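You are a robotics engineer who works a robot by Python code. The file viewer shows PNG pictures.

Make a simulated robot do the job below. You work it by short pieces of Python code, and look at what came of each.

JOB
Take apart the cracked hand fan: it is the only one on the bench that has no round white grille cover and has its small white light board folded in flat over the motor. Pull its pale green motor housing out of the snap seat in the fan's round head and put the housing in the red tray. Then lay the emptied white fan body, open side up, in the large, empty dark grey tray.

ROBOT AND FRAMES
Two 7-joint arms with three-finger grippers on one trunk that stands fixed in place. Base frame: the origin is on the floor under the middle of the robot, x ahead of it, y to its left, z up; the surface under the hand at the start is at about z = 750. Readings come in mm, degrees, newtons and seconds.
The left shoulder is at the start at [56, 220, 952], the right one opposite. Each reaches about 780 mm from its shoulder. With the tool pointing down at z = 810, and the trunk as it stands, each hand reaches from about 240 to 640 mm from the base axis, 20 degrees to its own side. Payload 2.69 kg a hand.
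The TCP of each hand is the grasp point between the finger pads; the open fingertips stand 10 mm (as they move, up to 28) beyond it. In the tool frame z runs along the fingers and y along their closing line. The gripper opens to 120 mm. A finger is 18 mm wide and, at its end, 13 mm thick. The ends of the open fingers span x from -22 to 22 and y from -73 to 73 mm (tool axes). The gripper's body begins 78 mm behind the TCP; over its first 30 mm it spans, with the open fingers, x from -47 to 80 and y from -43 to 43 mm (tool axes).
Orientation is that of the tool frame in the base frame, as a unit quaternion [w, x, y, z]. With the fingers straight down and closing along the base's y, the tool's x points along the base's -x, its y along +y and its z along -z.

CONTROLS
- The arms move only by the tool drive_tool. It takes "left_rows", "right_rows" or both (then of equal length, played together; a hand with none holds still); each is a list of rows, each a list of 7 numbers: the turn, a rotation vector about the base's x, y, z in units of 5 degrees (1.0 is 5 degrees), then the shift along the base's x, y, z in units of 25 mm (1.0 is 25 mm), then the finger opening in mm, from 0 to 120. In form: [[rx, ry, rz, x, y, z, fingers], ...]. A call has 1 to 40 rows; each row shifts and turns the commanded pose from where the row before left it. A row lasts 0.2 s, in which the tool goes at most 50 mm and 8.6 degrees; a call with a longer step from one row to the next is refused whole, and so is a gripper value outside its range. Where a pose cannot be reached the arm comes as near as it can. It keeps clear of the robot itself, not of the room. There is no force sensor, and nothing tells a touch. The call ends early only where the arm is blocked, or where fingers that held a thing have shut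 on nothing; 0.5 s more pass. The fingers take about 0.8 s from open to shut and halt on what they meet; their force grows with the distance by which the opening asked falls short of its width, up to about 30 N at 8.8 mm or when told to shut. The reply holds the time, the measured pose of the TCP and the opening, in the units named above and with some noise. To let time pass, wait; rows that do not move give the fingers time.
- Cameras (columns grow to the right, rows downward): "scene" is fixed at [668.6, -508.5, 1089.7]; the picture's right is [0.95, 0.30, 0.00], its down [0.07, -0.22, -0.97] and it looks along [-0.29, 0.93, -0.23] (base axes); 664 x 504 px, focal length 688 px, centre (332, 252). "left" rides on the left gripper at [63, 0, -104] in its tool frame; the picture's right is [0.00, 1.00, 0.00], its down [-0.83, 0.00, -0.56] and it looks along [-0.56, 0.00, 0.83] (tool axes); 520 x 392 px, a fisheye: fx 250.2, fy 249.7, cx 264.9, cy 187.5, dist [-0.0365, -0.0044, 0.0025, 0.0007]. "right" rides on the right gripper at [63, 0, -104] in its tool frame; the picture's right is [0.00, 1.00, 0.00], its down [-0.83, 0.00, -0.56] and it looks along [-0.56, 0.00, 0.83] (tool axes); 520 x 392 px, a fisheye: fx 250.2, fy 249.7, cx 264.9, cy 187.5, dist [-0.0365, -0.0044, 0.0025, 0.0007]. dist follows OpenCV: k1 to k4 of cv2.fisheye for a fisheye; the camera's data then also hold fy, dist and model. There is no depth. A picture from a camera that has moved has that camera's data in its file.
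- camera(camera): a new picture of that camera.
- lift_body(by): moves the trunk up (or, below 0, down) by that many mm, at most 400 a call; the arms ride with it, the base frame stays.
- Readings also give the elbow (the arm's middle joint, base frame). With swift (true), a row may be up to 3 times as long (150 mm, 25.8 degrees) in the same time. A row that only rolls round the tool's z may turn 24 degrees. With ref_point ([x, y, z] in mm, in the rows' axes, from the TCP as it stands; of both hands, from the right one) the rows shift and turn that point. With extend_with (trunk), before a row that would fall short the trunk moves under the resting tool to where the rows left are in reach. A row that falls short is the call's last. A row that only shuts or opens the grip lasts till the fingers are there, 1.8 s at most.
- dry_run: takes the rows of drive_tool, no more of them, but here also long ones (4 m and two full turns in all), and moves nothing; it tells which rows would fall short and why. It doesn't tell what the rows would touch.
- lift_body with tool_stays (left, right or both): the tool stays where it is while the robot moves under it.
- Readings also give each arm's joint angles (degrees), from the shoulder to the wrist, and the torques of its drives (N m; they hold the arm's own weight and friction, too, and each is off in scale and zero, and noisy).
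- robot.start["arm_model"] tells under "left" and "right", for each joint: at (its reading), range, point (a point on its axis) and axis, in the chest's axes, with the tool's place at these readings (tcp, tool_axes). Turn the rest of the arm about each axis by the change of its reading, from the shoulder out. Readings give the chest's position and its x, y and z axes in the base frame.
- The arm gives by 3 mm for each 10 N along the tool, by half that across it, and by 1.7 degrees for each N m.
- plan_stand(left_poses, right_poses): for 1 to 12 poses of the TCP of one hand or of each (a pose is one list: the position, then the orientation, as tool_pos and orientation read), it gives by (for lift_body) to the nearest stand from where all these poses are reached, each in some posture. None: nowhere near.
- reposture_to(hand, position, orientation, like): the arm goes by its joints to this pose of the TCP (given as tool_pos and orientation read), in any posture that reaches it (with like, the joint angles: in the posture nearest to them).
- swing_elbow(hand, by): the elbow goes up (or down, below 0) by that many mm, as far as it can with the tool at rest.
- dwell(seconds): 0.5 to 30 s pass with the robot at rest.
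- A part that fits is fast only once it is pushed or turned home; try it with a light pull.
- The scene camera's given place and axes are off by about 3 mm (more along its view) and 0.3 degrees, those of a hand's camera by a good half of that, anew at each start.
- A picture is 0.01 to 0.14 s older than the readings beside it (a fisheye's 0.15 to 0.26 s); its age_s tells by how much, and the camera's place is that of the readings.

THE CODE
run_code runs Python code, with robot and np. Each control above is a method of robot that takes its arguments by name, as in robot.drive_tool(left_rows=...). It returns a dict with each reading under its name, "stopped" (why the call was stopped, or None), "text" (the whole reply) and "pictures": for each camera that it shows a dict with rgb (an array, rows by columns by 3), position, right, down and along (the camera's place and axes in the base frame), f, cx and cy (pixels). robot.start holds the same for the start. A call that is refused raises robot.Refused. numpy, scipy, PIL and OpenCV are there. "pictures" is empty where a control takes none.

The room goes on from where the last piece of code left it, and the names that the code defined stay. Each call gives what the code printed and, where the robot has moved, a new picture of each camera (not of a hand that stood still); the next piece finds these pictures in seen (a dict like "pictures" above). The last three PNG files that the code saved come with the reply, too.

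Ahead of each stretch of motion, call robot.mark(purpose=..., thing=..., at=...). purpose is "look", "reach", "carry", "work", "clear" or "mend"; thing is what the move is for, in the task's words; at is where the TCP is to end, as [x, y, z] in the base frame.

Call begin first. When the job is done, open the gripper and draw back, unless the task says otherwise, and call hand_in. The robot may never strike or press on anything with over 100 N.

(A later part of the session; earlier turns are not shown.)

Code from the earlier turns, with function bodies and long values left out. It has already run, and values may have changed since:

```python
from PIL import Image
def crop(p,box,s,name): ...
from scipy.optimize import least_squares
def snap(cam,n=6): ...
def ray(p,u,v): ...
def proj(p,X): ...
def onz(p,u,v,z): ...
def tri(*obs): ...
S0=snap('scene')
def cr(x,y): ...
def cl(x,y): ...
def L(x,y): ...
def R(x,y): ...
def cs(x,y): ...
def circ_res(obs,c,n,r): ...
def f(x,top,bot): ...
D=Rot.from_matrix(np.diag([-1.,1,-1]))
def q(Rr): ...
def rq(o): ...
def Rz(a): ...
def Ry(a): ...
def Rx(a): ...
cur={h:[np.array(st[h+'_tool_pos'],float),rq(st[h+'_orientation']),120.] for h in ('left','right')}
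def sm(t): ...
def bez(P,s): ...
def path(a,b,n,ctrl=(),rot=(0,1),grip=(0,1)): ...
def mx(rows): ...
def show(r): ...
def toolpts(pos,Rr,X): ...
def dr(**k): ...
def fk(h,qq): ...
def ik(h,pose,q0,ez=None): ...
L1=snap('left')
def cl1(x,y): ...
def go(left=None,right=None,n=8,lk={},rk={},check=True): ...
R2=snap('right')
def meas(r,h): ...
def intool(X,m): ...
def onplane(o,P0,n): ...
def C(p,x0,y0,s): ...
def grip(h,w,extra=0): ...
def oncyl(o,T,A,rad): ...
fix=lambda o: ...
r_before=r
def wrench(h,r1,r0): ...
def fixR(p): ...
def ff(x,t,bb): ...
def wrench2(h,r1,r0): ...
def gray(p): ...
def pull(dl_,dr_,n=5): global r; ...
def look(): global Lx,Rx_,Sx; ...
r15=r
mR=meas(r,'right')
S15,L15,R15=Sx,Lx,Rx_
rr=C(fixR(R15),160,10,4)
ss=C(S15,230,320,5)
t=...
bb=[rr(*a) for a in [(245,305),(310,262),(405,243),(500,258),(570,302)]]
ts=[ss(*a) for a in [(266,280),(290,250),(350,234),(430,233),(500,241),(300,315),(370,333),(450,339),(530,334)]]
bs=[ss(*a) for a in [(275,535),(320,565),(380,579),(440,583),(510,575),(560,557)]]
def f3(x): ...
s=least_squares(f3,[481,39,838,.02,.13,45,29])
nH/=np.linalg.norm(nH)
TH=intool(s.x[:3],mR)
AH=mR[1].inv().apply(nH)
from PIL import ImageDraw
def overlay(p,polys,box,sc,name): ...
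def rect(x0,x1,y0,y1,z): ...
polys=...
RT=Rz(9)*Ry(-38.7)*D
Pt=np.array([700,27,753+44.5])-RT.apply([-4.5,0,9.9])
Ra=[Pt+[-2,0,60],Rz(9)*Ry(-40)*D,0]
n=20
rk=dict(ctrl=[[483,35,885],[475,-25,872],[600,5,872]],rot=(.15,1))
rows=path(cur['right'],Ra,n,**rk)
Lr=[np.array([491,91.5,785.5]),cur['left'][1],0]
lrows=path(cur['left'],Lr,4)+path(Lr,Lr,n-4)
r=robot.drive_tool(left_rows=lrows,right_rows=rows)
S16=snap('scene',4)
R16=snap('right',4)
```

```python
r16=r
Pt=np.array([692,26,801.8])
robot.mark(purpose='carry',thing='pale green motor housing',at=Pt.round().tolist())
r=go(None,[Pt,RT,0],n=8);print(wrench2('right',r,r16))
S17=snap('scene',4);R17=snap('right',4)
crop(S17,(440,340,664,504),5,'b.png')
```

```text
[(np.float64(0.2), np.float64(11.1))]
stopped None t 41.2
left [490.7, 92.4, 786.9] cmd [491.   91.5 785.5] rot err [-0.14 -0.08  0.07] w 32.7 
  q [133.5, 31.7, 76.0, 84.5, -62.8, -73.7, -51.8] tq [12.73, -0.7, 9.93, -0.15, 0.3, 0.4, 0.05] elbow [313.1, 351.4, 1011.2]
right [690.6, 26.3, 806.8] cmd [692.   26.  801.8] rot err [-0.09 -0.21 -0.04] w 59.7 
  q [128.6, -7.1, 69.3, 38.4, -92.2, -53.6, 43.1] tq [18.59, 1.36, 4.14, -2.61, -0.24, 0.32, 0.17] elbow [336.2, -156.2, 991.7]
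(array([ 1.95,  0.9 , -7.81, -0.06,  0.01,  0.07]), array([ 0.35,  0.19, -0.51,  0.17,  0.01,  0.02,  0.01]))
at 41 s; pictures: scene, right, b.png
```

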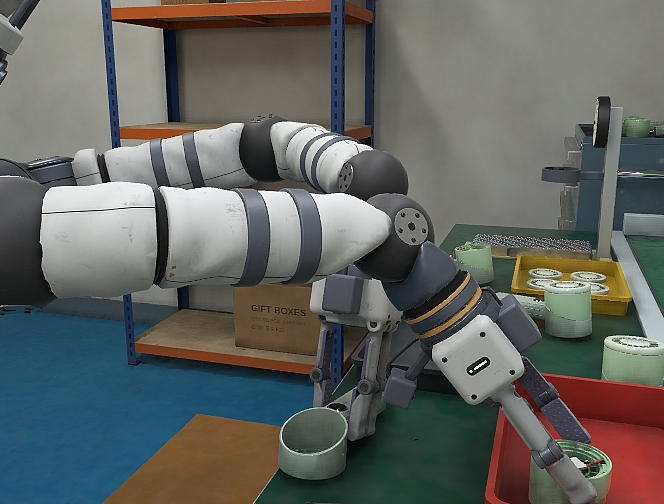

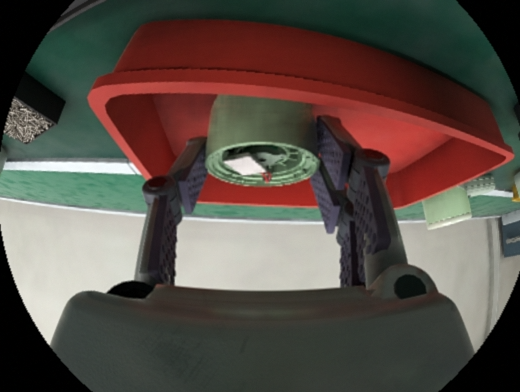

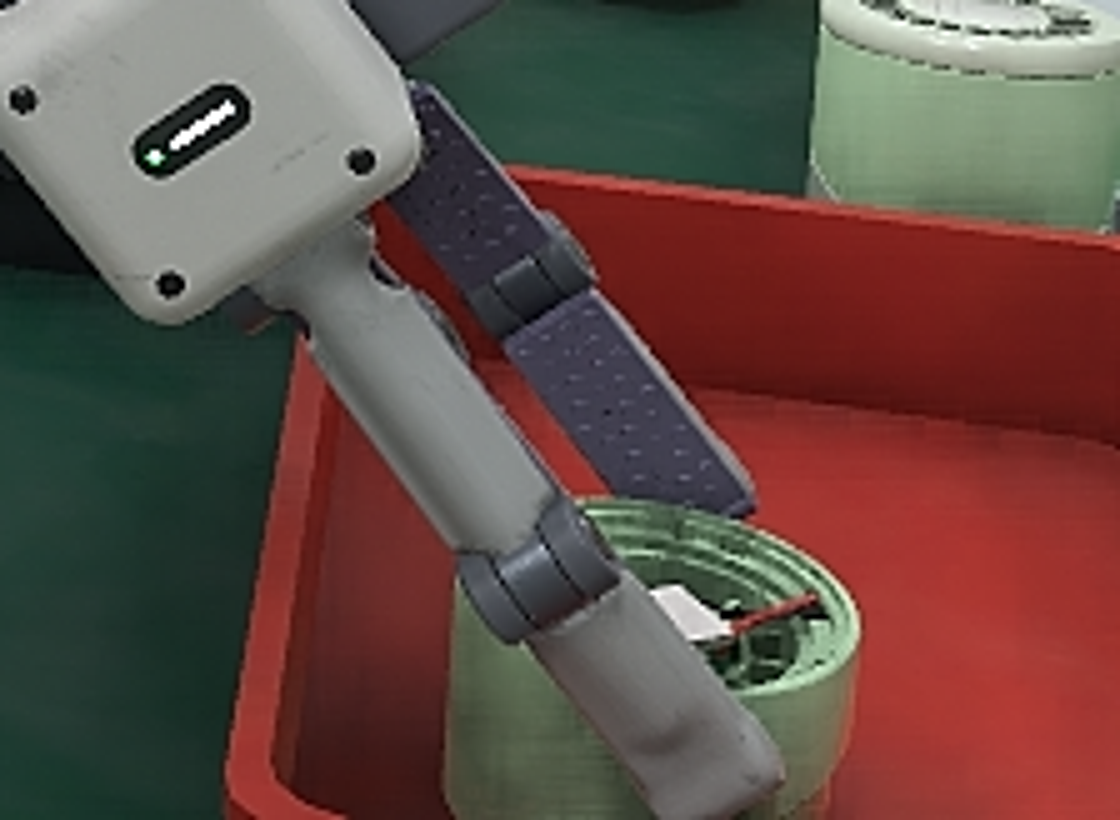

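```python
Ro=[Pt+[-1,0,5],RT,78]
robot.mark(purpose='clear',thing='pale green motor housing',at=[605,-40,905])
rows=[[0,0,0,-1/25,0,4/25,0],[0,0,0,0,0,1/25,78],[0,0,0,0,0,0,78]]
Rb=[np.array([605,-40,905.]),Rz(9)*Ry(-34)*D,90]
rrows=path(Ro,Rb,10,ctrl=[[665,22,875]],grip=(.4,1))+path(Rb,Rb,8)
La=[np.array([545,349,833.]),Rz(-92)*Ry(-18)*D,0]
lrows=path(cur['left'],La,18,ctrl=[[491,88,850],[492,95,845],[530,280,836]],rot=(.2,1))
print((cur['left'][0]+25*np.cumsum(np.array(lrows)[:,3:6],0)).round(),mx(lrows),mx(rrows))
t=dr(left_rows=[[0,0,0,0,0,0,0]]*3+lrows+[[0,0,0,0,0,-1.7,0]],right_rows=rows+rrows+[[0,0,0,0,0,0,90]]);print(t)
if 'every row' in t:
    r=robot.drive_tool(right_rows=rows);cur['right']=Ro;show(r)
    if r['right_width']>72:
        robot.mark(purpose='carry',thing='emptied white fan body',at=[545,349,791])
        r=robot.drive_tool(left_rows=lrows,right_rows=rrows);cur['right']=Rb;cur['left']=La;show(r);r18=r
        S18=snap('scene',4);L18=snap('left',4)
        crop(S18,(340,220,664,504),4,'b.png')
```

```text
[[491.  91. 788.]
 [491.  91. 794.]
 [491.  91. 802.]
 [491.  92. 812.]
 [492.  95. 821.]
 [493. 102. 829.]
 [496. 113. 834.]
 [500. 131. 838.]
 [504. 155. 840.]
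 [510. 184. 840.]
 [517. 216. 839.]
 [524. 249. 838.]
 [530. 279. 836.]
 [536. 305. 835.]
 [540. 325. 834.]
 [543. 339. 833.]
 [544. 346. 833.]
 [545. 349. 833.]] (np.float64(0.8), np.float64(33.4)) (np.float64(0.7), np.float64(22.2))
every row is in reach
stopped None t 42.1
left [490.9, 92.4, 786.9] cmd [491.   91.5 785.5] rot err [-0.13  0.08  0.05] w 32.7 
  q [133.5, 31.7, 76.1, 84.5, -62.7, -73.8, -51.9] tq [12.79, -1.15, 10.43, -0.47, 0.14, 0.56, 0.03] elbow [313.1, 351.4, 1011.2]
right [690.2, 26.9, 807.4] cmd [691.   26.  806.8] rot err [-0.09 -0.21 -0.04] w 78.0 
  q [128.9, -7.0, 69.2, 38.7, -92.0, -53.7, 43.2] tq [24.36, 1.87, 4.89, -3.2, -0.56, 0.73, 0.25] elbow [339.4, -158.4, 992.3]
stopped None t 46.2
left [544.9, 348.9, 834.4] cmd [545. 349. 833.] rot err [ 0.18  0.05 -0.22] w 32.7 
  q [135.2, 43.4, 75.1, 47.1, -61.1, -95.3, -87.8] tq [12.88, -3.89, 7.58, -0.26, 0.45, 0.01, 0.0] elbow [280.5, 398.9, 1010.4]
right [603.8, -39.5, 904.0] cmd [605. -40. 905.] rot err [-0.01 -0.18  0.11] w 87.9 
  q [147.3, 15.1, 72.3, 76.5, -87.8, -65.8, 53.7] tq [20.89, 1.63, 6.88, -3.96, -0.64, 0.58, 0.22] elbow [312.5, -272.3, 1083.3]
at 46 s; pictures: scene, right, left, b.png
```

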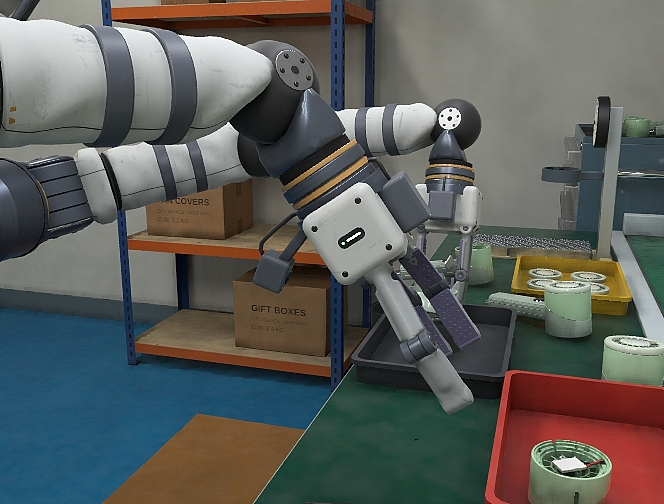

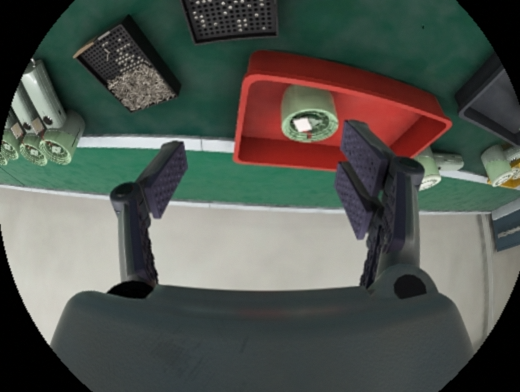

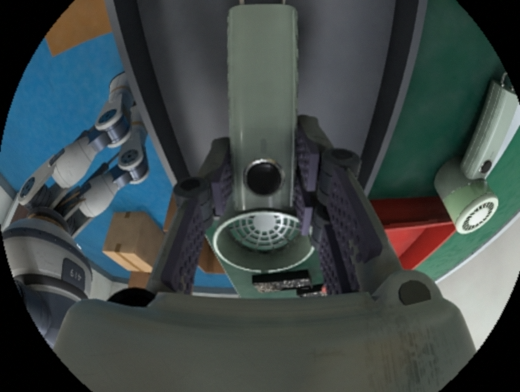

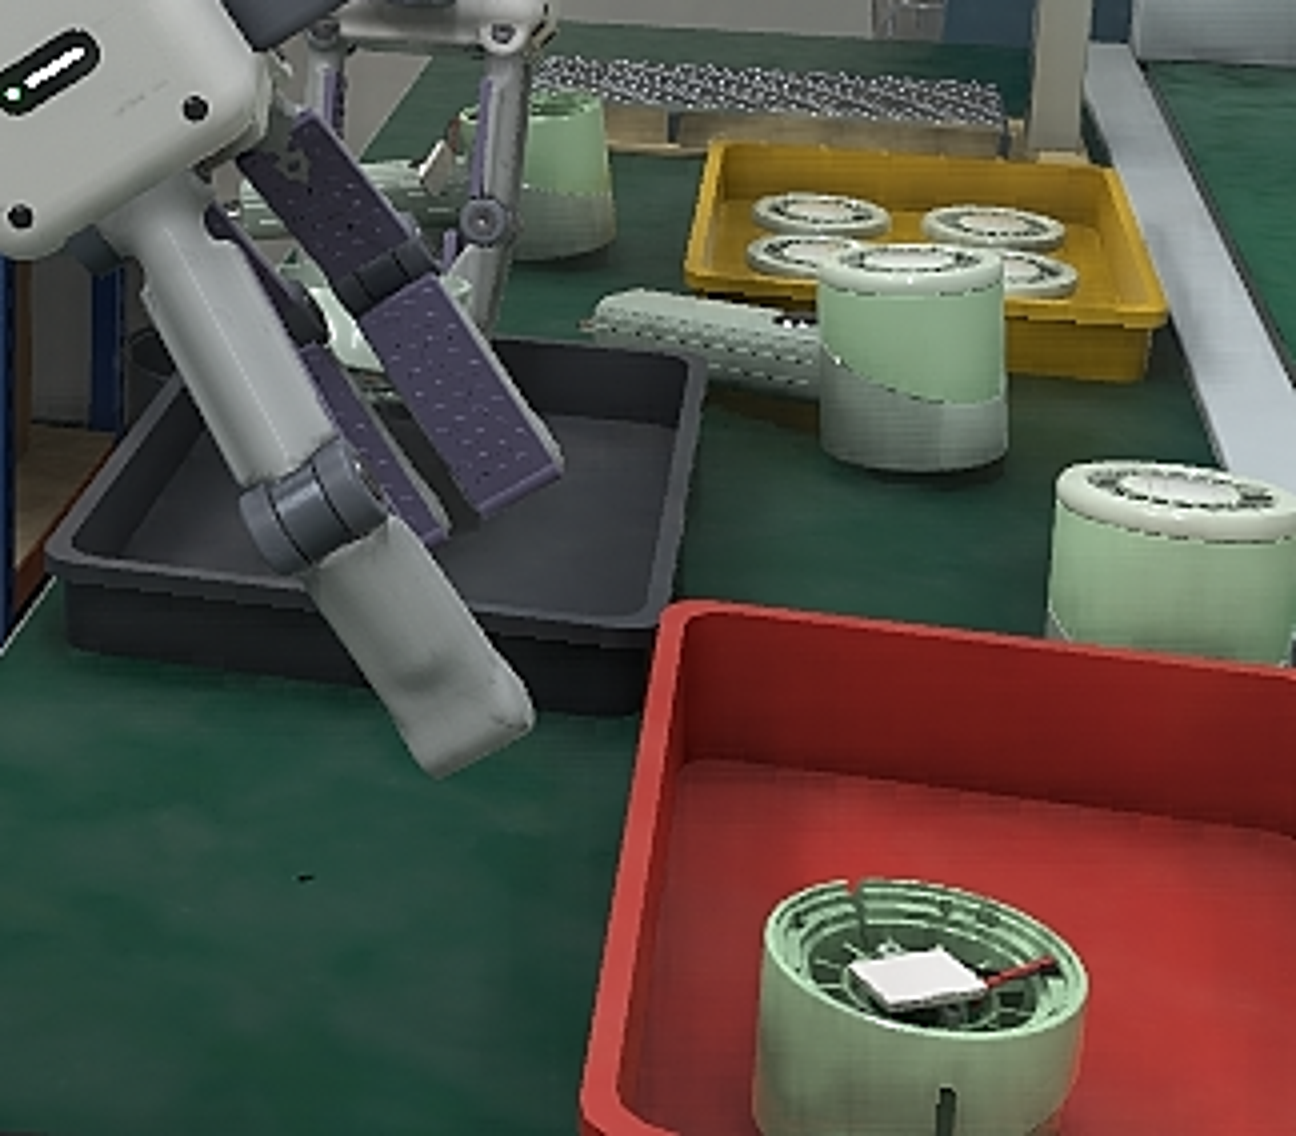

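```python
ims=[Image.fromarray(p['rgb']).crop((165,0,365,305)).resize((700,1067),Image.BICUBIC) for p in (L15,L18)]
W=Image.new('RGB',(1400,1067))
for i,m_ in enumerate(ims): W.paste(m_,(700*i,0))
W.save('a.png')
df=np.abs(S18['rgb'].astype(int)-S0['rgb'].astype(int)).clip(0,63)*4
crop(df.astype(np.uint8),(330,220,664,504),3,'b.png')
R18=snap('right',4);crop(S18,(390,250,490,350),9,'c.png')
print(wrench2('left',r,r_before))
```

```text
(array([-2.19, -2.32, -2.58,  0.17,  0.07, -0.17]), array([-1.39,  2.24,  2.14,  0.49, -0.03,  0.02,  0.02]))
at 46 s; pictures: a.png, b.png, c.png
```

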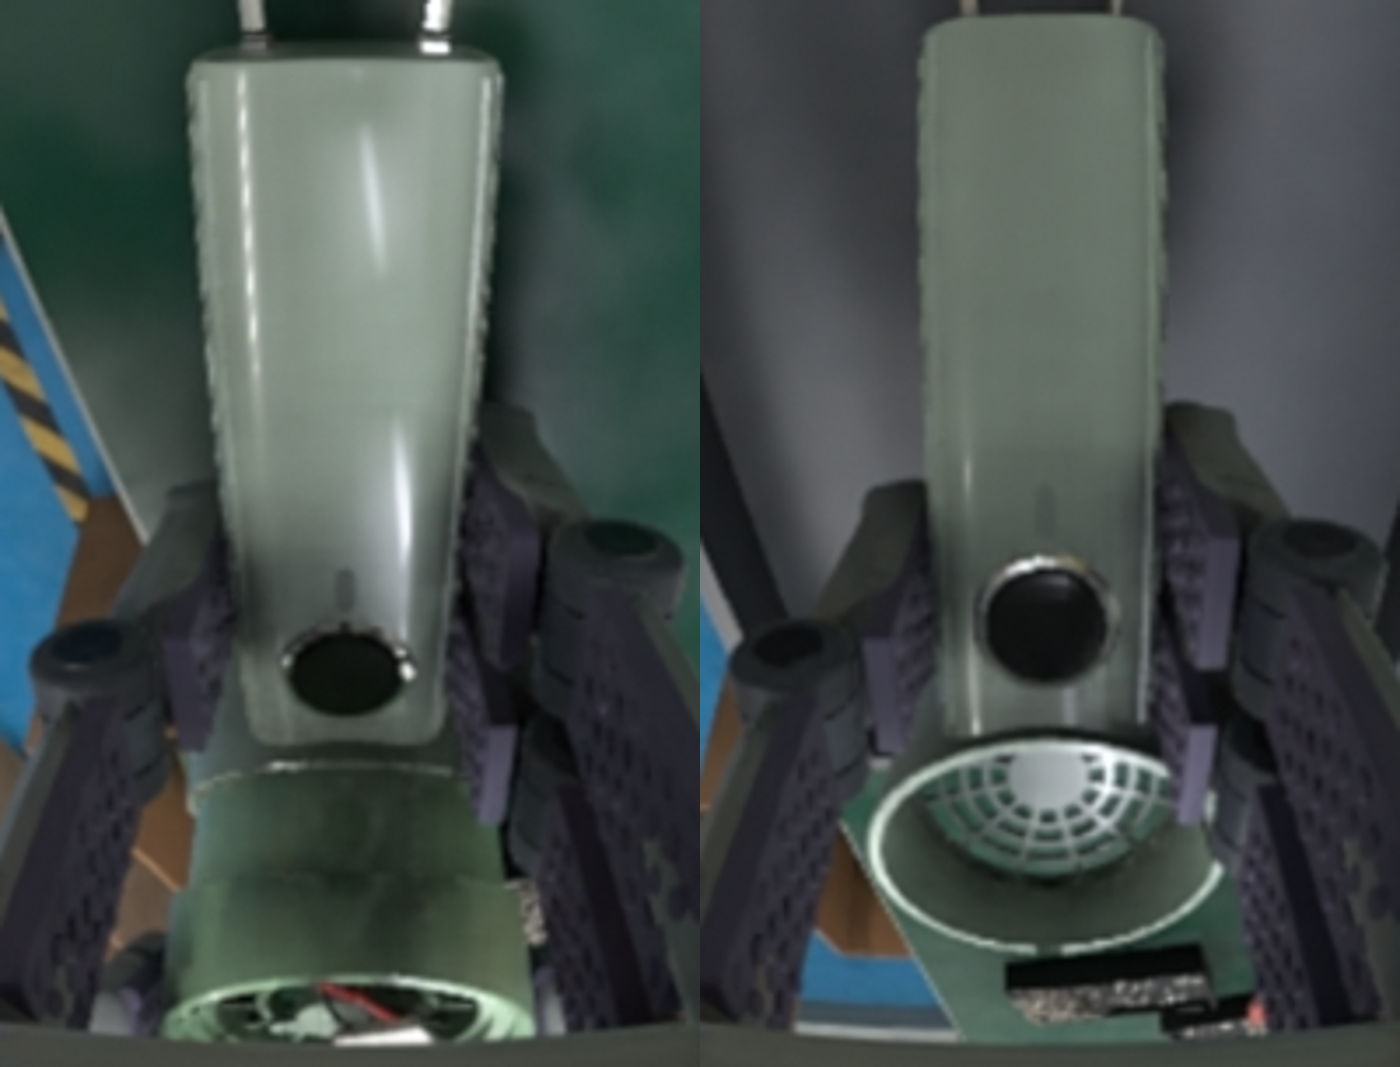

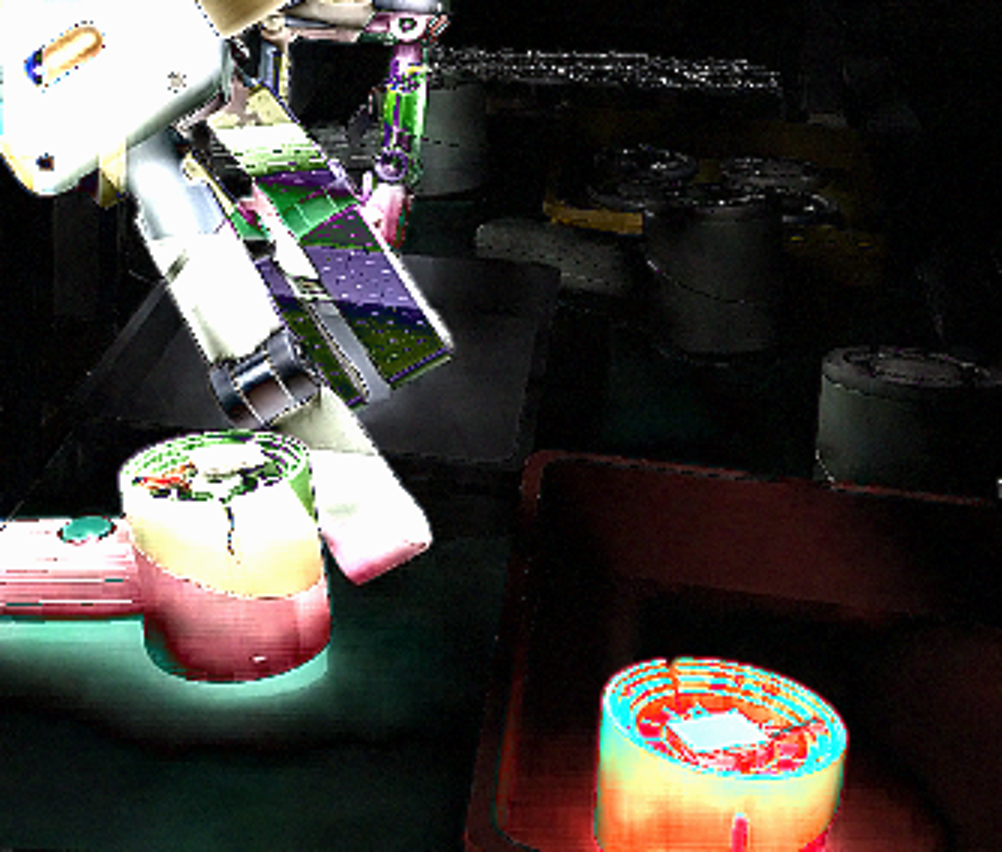

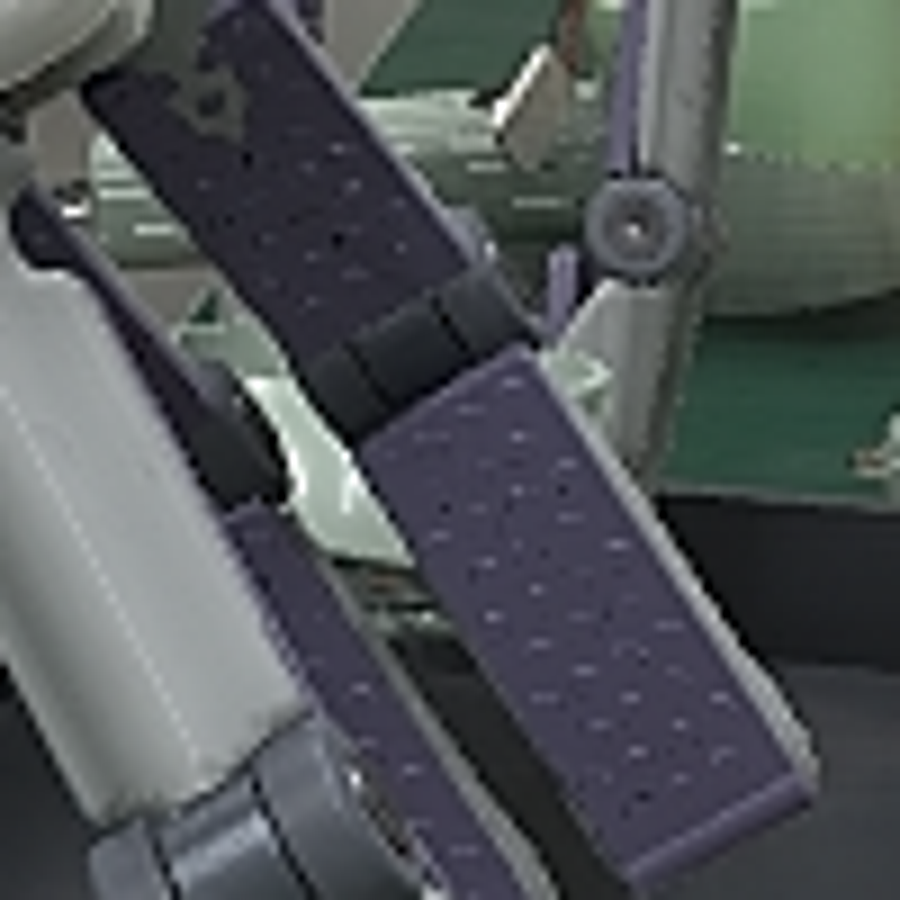

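```python
def fitbody(p,m,obs,sil):
    def P(x,h,a,y=0):
        th=np.radians(x[2]);Av=np.array([-np.sin(th),0,-np.cos(th)]);Hv=np.array([-np.cos(th),0,np.sin(th)])
        return m[0]+m[1].apply(np.array([x[0],-.8+y,x[1]])+h*Hv+a*Av)
    def res(x):
        o=[proj(p,P(x,h,a))[0,1]-(v/3.5-.5) for h,a,v in obs]
        o+=[2*(proj(p,P(x,h,a,y))[0,0]-proj(p,P(x,h,a,-y))[0,0]-w/3.5) for h,a,y,w in sil]
        return o
    s=least_squares(res,[-60,-12,5]);x=s.x
    Av=P(x,0,1)-P(x,0,0)
    print(x.round(1),s.fun.round(1),'pitch',np.degrees(np.arccos(Av[2])).round(1))
    pts={k:P(x,*v) for k,v in dict(tail=(-130,-49),ring=(-151,-36),edge=(-31,-60.6),front=(31,-60.6),grip=(-57,-36)).items()}
    print({k:v.round(1) for k,v in pts.items()})
    return x,{k:intool(v,m) for k,v in pts.items()}
x15,p15=fitbody(L15,meas(r15,'left'),[(-47.1,-21,668),(-131,-21.5,62),(-31,-19,765)],[(-129,-27,17.2,313),(-47,-27,17.2,207)])
x18,p18=fitbody(L18,meas(r18,'left'),[(-47.1,-21,620),(-131,-21.5,16),(-31,-19,738),(31,-39.5,953)],[(-129,-27,17.2,243),(-47,-27,17.2,217),(-3,-28,31,362)])
print(p15);print(p18)
```

```text
[-61.4 -12.8   8.8] [ 0.6  3.3 -3.9 -1.   8.1] pitch 9.3
{'tail': array([501.6, 157.4, 748.4]), 'ring': array([505.5, 179.9, 757.8]), 'edge': array([484.5,  59.3, 753. ]), 'front': array([473.9,  -0.9, 763.1]), 'grip': array([489.5,  88.6, 773.1])}
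[-43.1 -29.  -12.1] [-0.7  4.5 -3.4  0.2  1.3  7.8 -2.3] pitch 30.0
{'tail': array([546.2, 404.9, 767.8]), 'ring': array([547.2, 429.5, 768.6]), 'edge': array([542.7, 313.4, 807.2]), 'front': array([540.6, 259.7, 838.2]), 'grip': array([544.1, 348.2, 815.5])}
{'tail': array([74.51612175, -0.8       , 15.81817087]), 'ring': array([93.2883737, -0.8      , -0.2318309]), 'edge': array([-21.55754913,  -0.8       ,  42.37772213]), 'front': array([-82.83258759,  -0.8       ,  51.83127497]), 'grip': array([ 0.38750893, -0.8       , 14.10097503])}
{'tail': array([73.66132523, -0.8       , 46.26482154]), 'ring': array([96.92659336, -0.8       , 37.97462861]), 'edge': array([-25.56307178,  -0.8       ,  36.77382388]), 'front': array([-86.17499737,  -0.8       ,  23.72796336]), 'grip': array([ 5.03109328, -0.8       , 18.19542072])}
at 46 s; pictures: none, as the robot has not moved
```

```python
RLf=Rz(-92)*Ry(2)*D
Lf=[np.array([545,345,793.]),RLf,0]
print({k:(Lf[0]+RLf.apply(v)).round(1) for k,v in p18.items()})
robot.mark(purpose='carry',thing='emptied white fan body',at=Lf[0].tolist())
r=go(Lf,None,n=9,lk=dict(rot=(0,.8)))
if r:
    r19=r;print(wrench2('left',r,r18))
    S19=snap('scene',4);L19=snap('left',4)
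    crop(S19,(340,260,540,410),5,'b.png');crop(L19,(165,0,365,305),3.5,'a.png')
```

```text
{'tail': array([546.8, 420.2, 749.3]), 'ring': array([547.6, 443.2, 758.4]), 'edge': array([543.4, 320.8, 755.4]), 'front': array([541.2, 259.8, 766.3]), 'grip': array([544.4, 350.7, 775. ])}
[(np.float64(4.1), np.float64(6.7))]
stopped None t 48.4
left [544.7, 346.6, 794.5] cmd [545. 345. 793.] rot err [ 0.59 -0.13 -0.27] w 32.7 
  q [136.6, 42.4, 68.9, 63.9, -76.8, -88.8, -73.4] tq [11.98, -1.85, 7.23, -0.23, 0.21, -0.09, 0.17] elbow [280.0, 396.1, 1017.0]
right [603.7, -39.6, 903.9] cmd [605. -40. 905.] rot err [-0.01 -0.18  0.11] w 87.9 
  q [147.2, 15.1, 72.2, 76.6, -87.9, -65.7, 53.7] tq [20.6, 1.9, 6.87, -4.0, -0.62, 0.57, 0.21] elbow [312.5, -272.3, 1083.3]
(array([-0.51,  1.42, -1.73, -0.06, -0.09,  0.15]), array([ 0.05, -1.17, -0.41, -0.36,  0.01, -0.02, -0.02]))
at 48 s; pictures: scene, left, b.png, a.png
```

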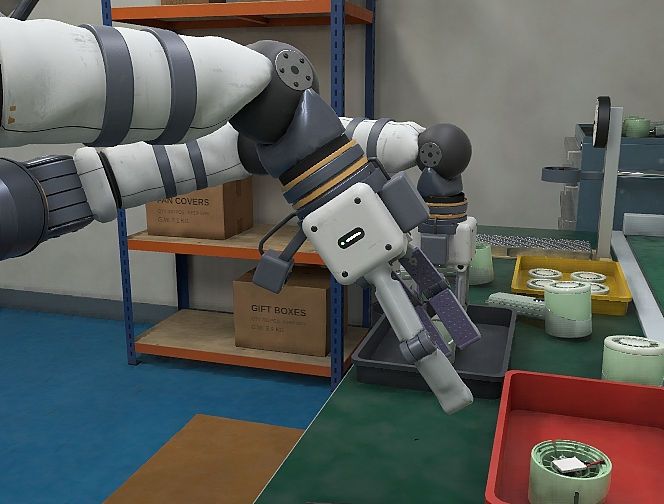

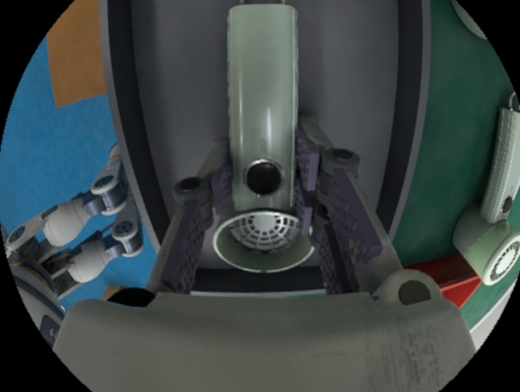

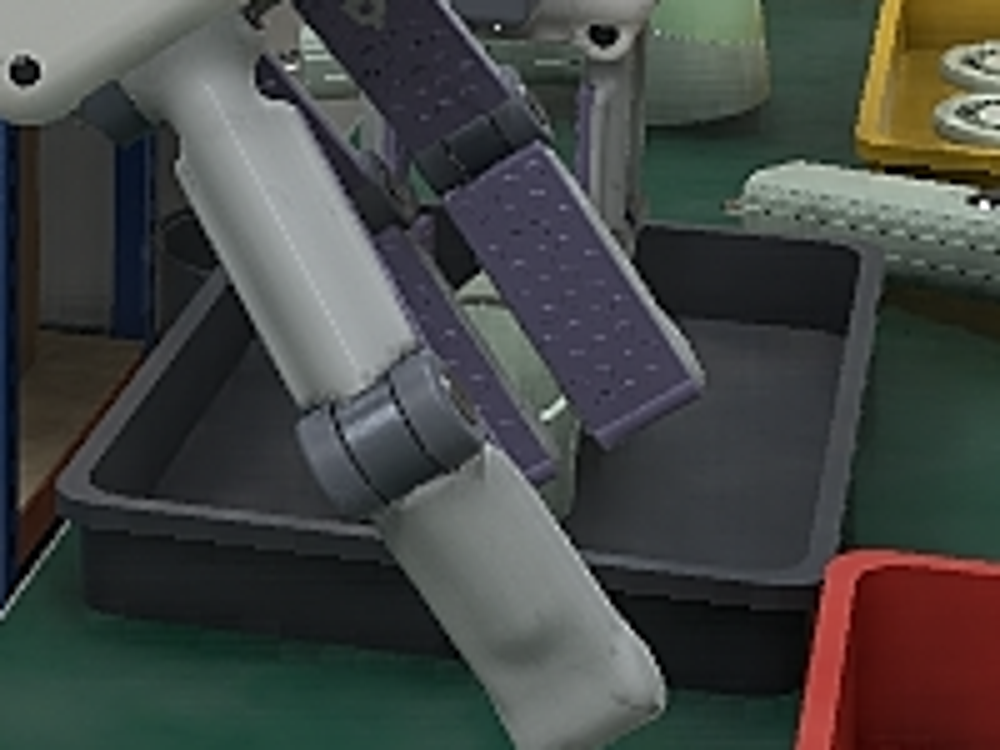

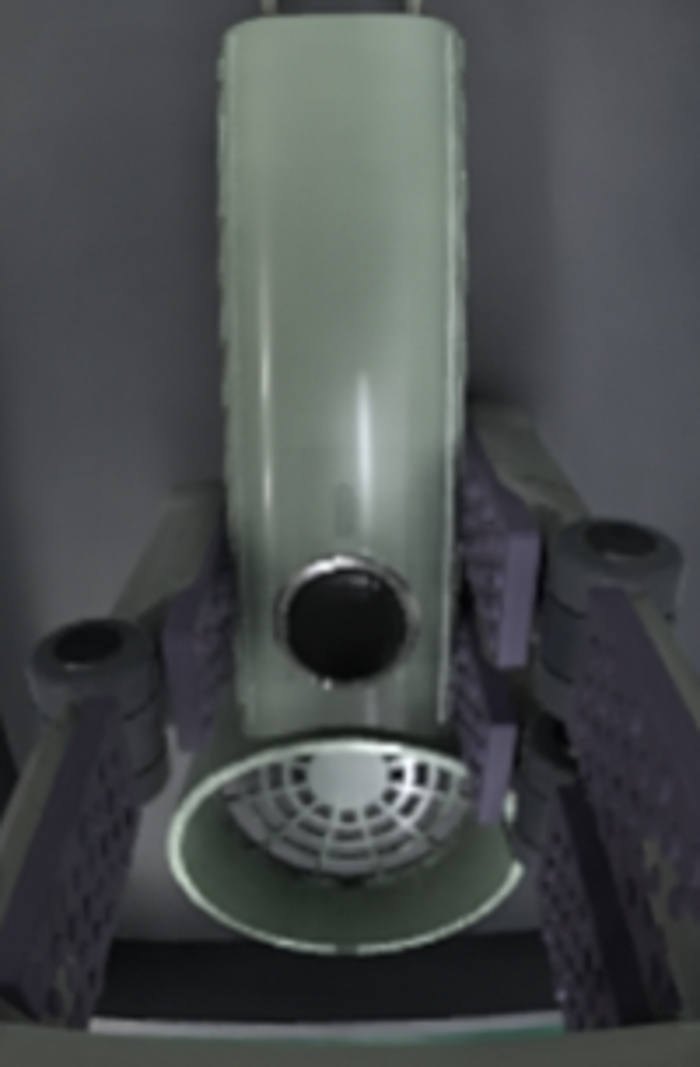

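```python
Lf2=[Lf[0]+[0,0,-3.5],RLf,0]
robot.mark(purpose='carry',thing='emptied white fan body',at=Lf2[0].tolist())
r=go(Lf2,None,n=2);print(wrench2('left',r,r18))
```

```text
[(np.float64(0.0), np.float64(1.8))]
stopped None t 49.0
left [544.2, 345.1, 793.4] cmd [545.  345.  789.5] rot err [ 0.99 -0.38 -0.27] w 32.7 
  q [136.6, 42.4, 68.7, 64.4, -77.1, -88.6, -73.1] tq [10.1, -2.48, 6.23, -0.57, 0.49, -0.13, 0.1] elbow [280.0, 396.1, 1017.0]
right [603.6, -39.8, 904.1] cmd [605. -40. 905.] rot err [-0.01 -0.18  0.11] w 87.9 
  q [147.2, 15.1, 72.2, 76.6, -87.9, -65.7, 53.7] tq [20.86, 1.6, 6.83, -3.8, -0.65, 0.58, 0.24] elbow [312.5, -272.3, 1083.3]
(array([-0.5 ,  1.33, -5.03, -0.19,  0.01,  0.1 ]), array([ 0.23, -0.45, -0.14,  0.31, -0.05, -0.01,  0.  ]))
at 49 s; pictures: scene
```

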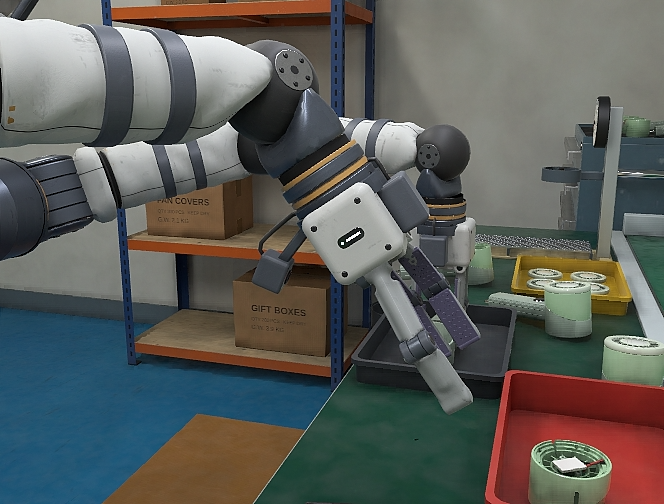

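```python
Le=[np.array([505,360,905.]),Rz(-92)*Ry(-4)*D,70]
robot.mark(purpose='clear',thing='emptied white fan body',at=Le[0].tolist())
r=grip('left',62)
if r['left_width']>55:
    r=go(Le,None,n=8,lk=dict(ctrl=[[545,352,860]]))
S20=snap('scene',4);L20=snap('left',4);R20=snap('right',4)
crop(S20,(340,220,664,504),4,'b.png');crop(L20,(100,0,440,260),3.5,'a.png');crop(R20,(220,20,520,200),4,'c.png')
```

```text
stopped None t 50.0
left [545.0, 345.9, 790.5] cmd [545.  345.  789.5] rot err [ 0.11  0.03 -0.03] w 61.9 
  q [136.1, 42.4, 68.8, 63.7, -76.5, -88.4, -73.3] tq [12.66, -2.21, 8.67, -0.57, -0.02, 0.09, 0.03] elbow [282.1, 397.8, 1011.2]
right [603.8, -39.5, 904.2] cmd [605. -40. 905.] rot err [-0.01 -0.18  0.11] w 87.9 
  q [147.3, 15.1, 72.2, 76.5, -87.9, -65.8, 53.7] tq [20.73, 1.63, 6.81, -3.8, -0.66, 0.58, 0.24] elbow [312.5, -272.3, 1083.3]
[(np.float64(1.1), np.float64(23.0))]
stopped None t 52.0
left [504.4, 360.2, 905.4] cmd [505. 360. 905.] rot err [ 0.19 -0.15 -0.02] w 70.2 
  q [148.8, 47.4, 72.7, 63.9, -70.5, -102.7, -75.9] tq [11.85, -5.46, 7.83, -0.55, 0.13, 0.02, 0.0] elbow [247.1, 412.9, 1054.9]
right [603.8, -39.6, 904.1] cmd [605. -40. 905.] rot err [-0.01 -0.18  0.11] w 87.9 
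  q [147.3, 15.1, 72.2, 76.5, -87.8, -65.8, 53.7] tq [20.96, 1.22, 6.75, -3.81, -0.67, 0.56, 0.26] elbow [312.5, -272.3, 1083.3]
at 52 s; pictures: scene, left, b.png, a.png, c.png
```

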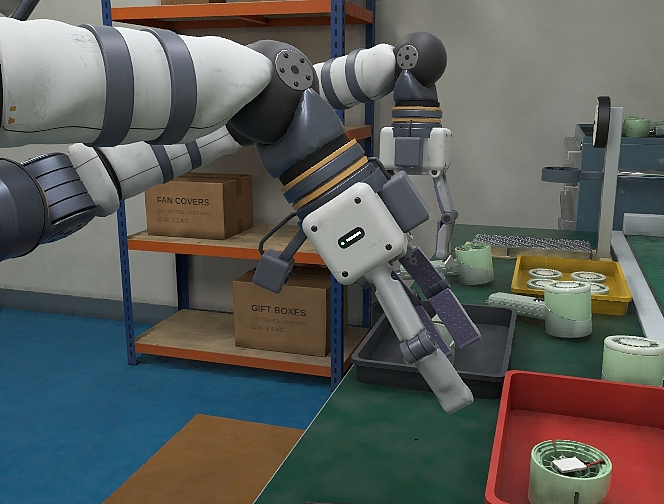

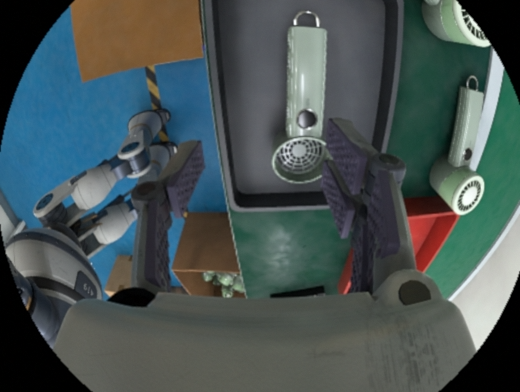

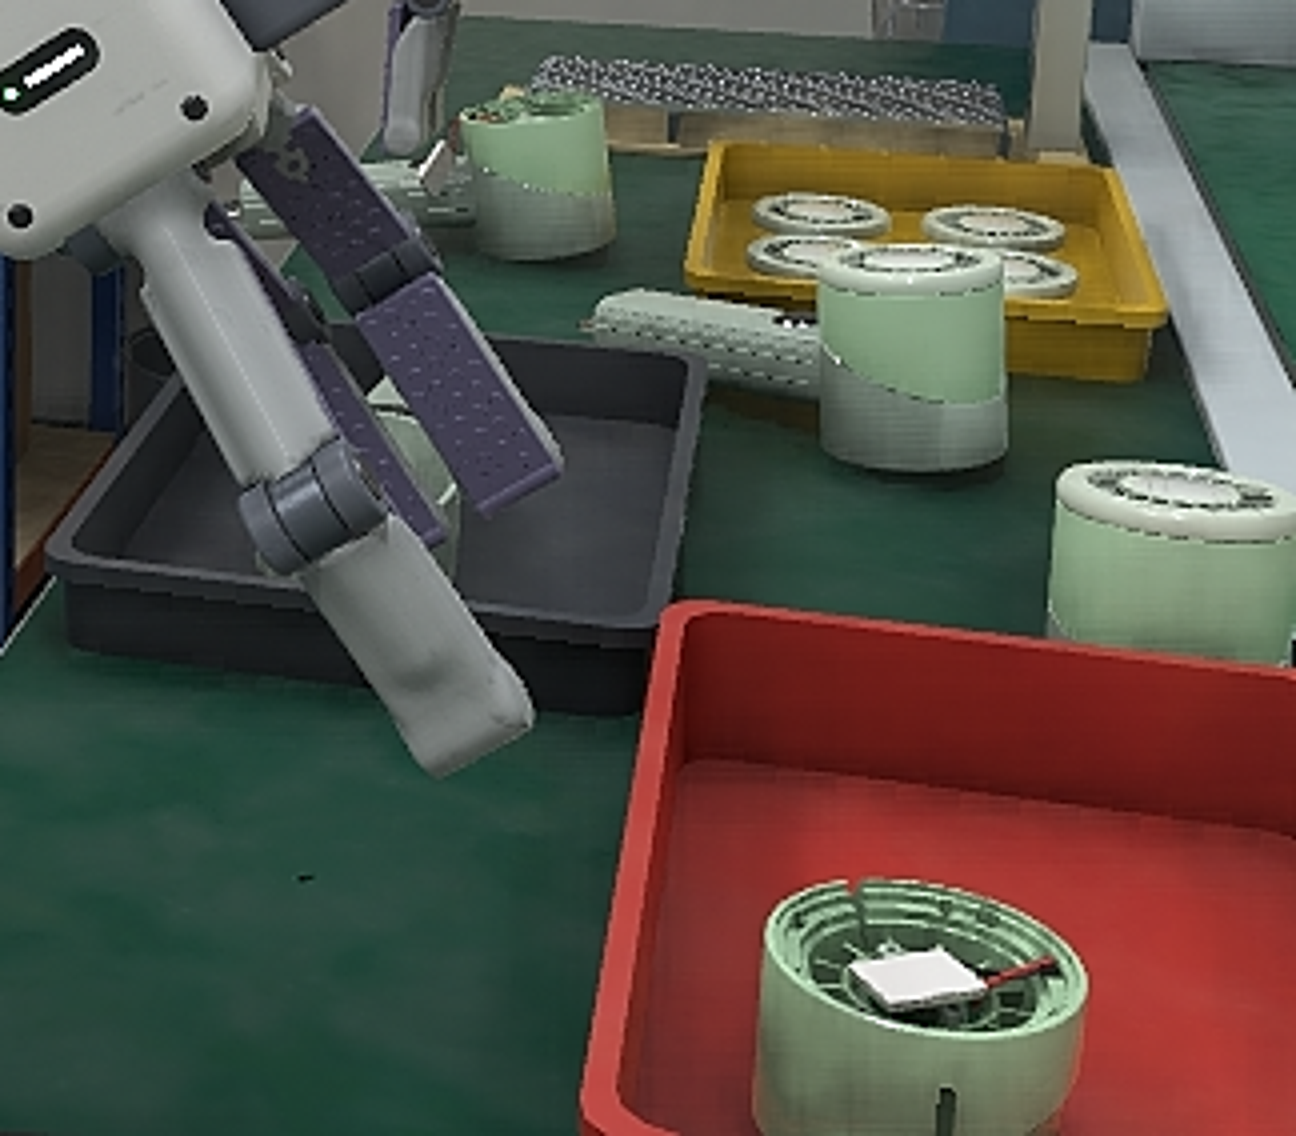

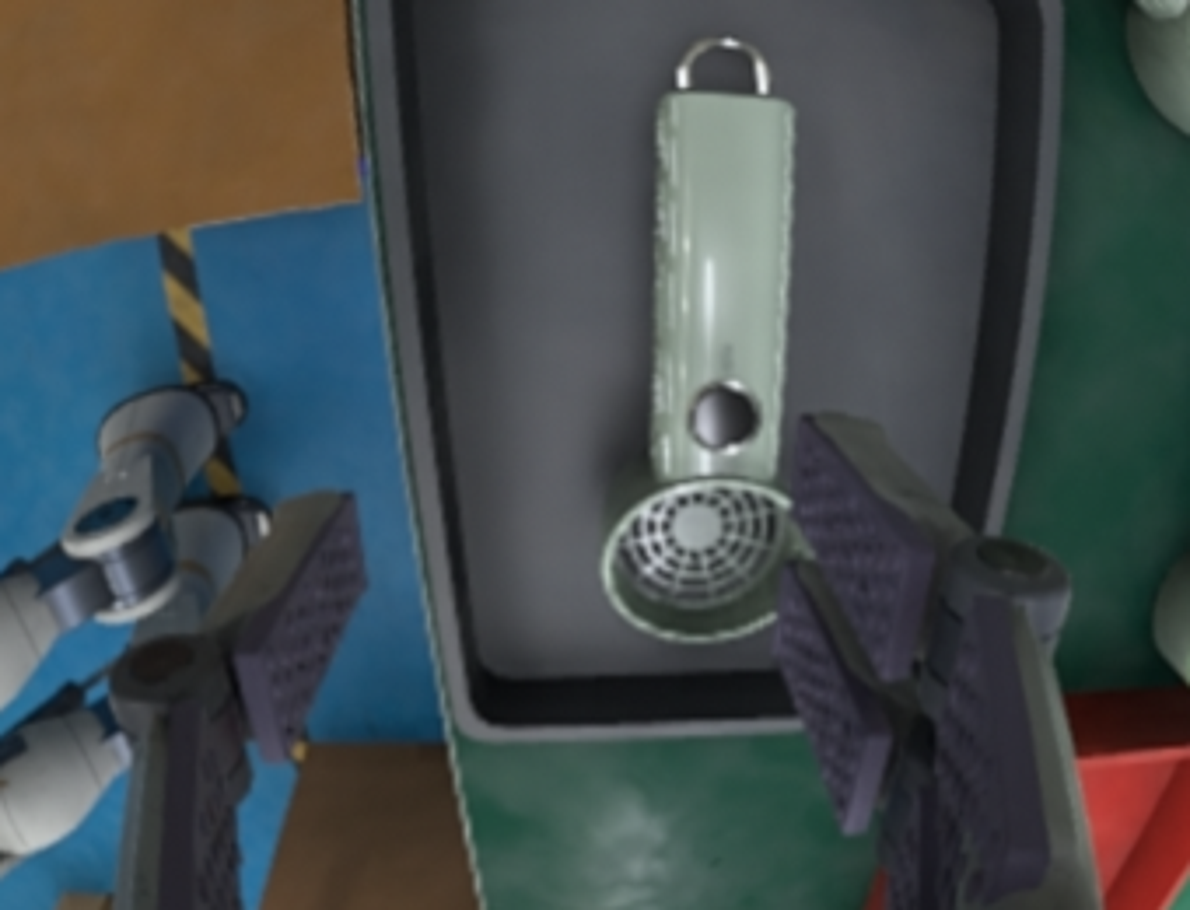

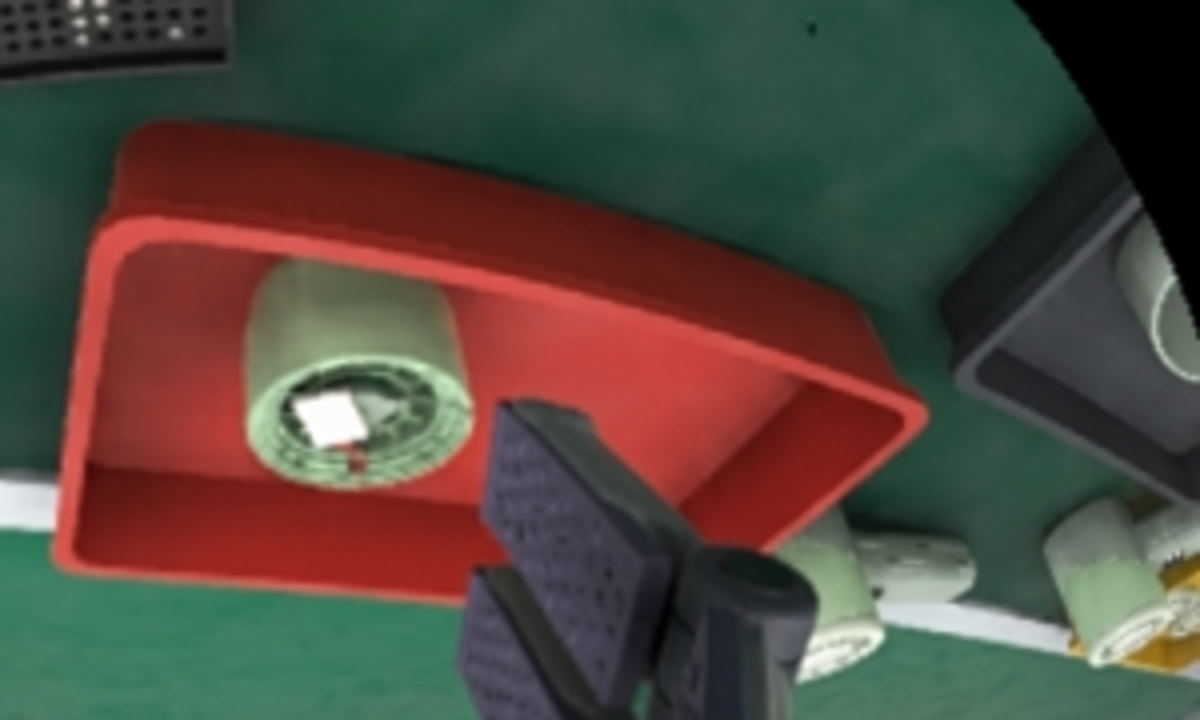

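Request:
hand_in()

```text
Handed in.
```

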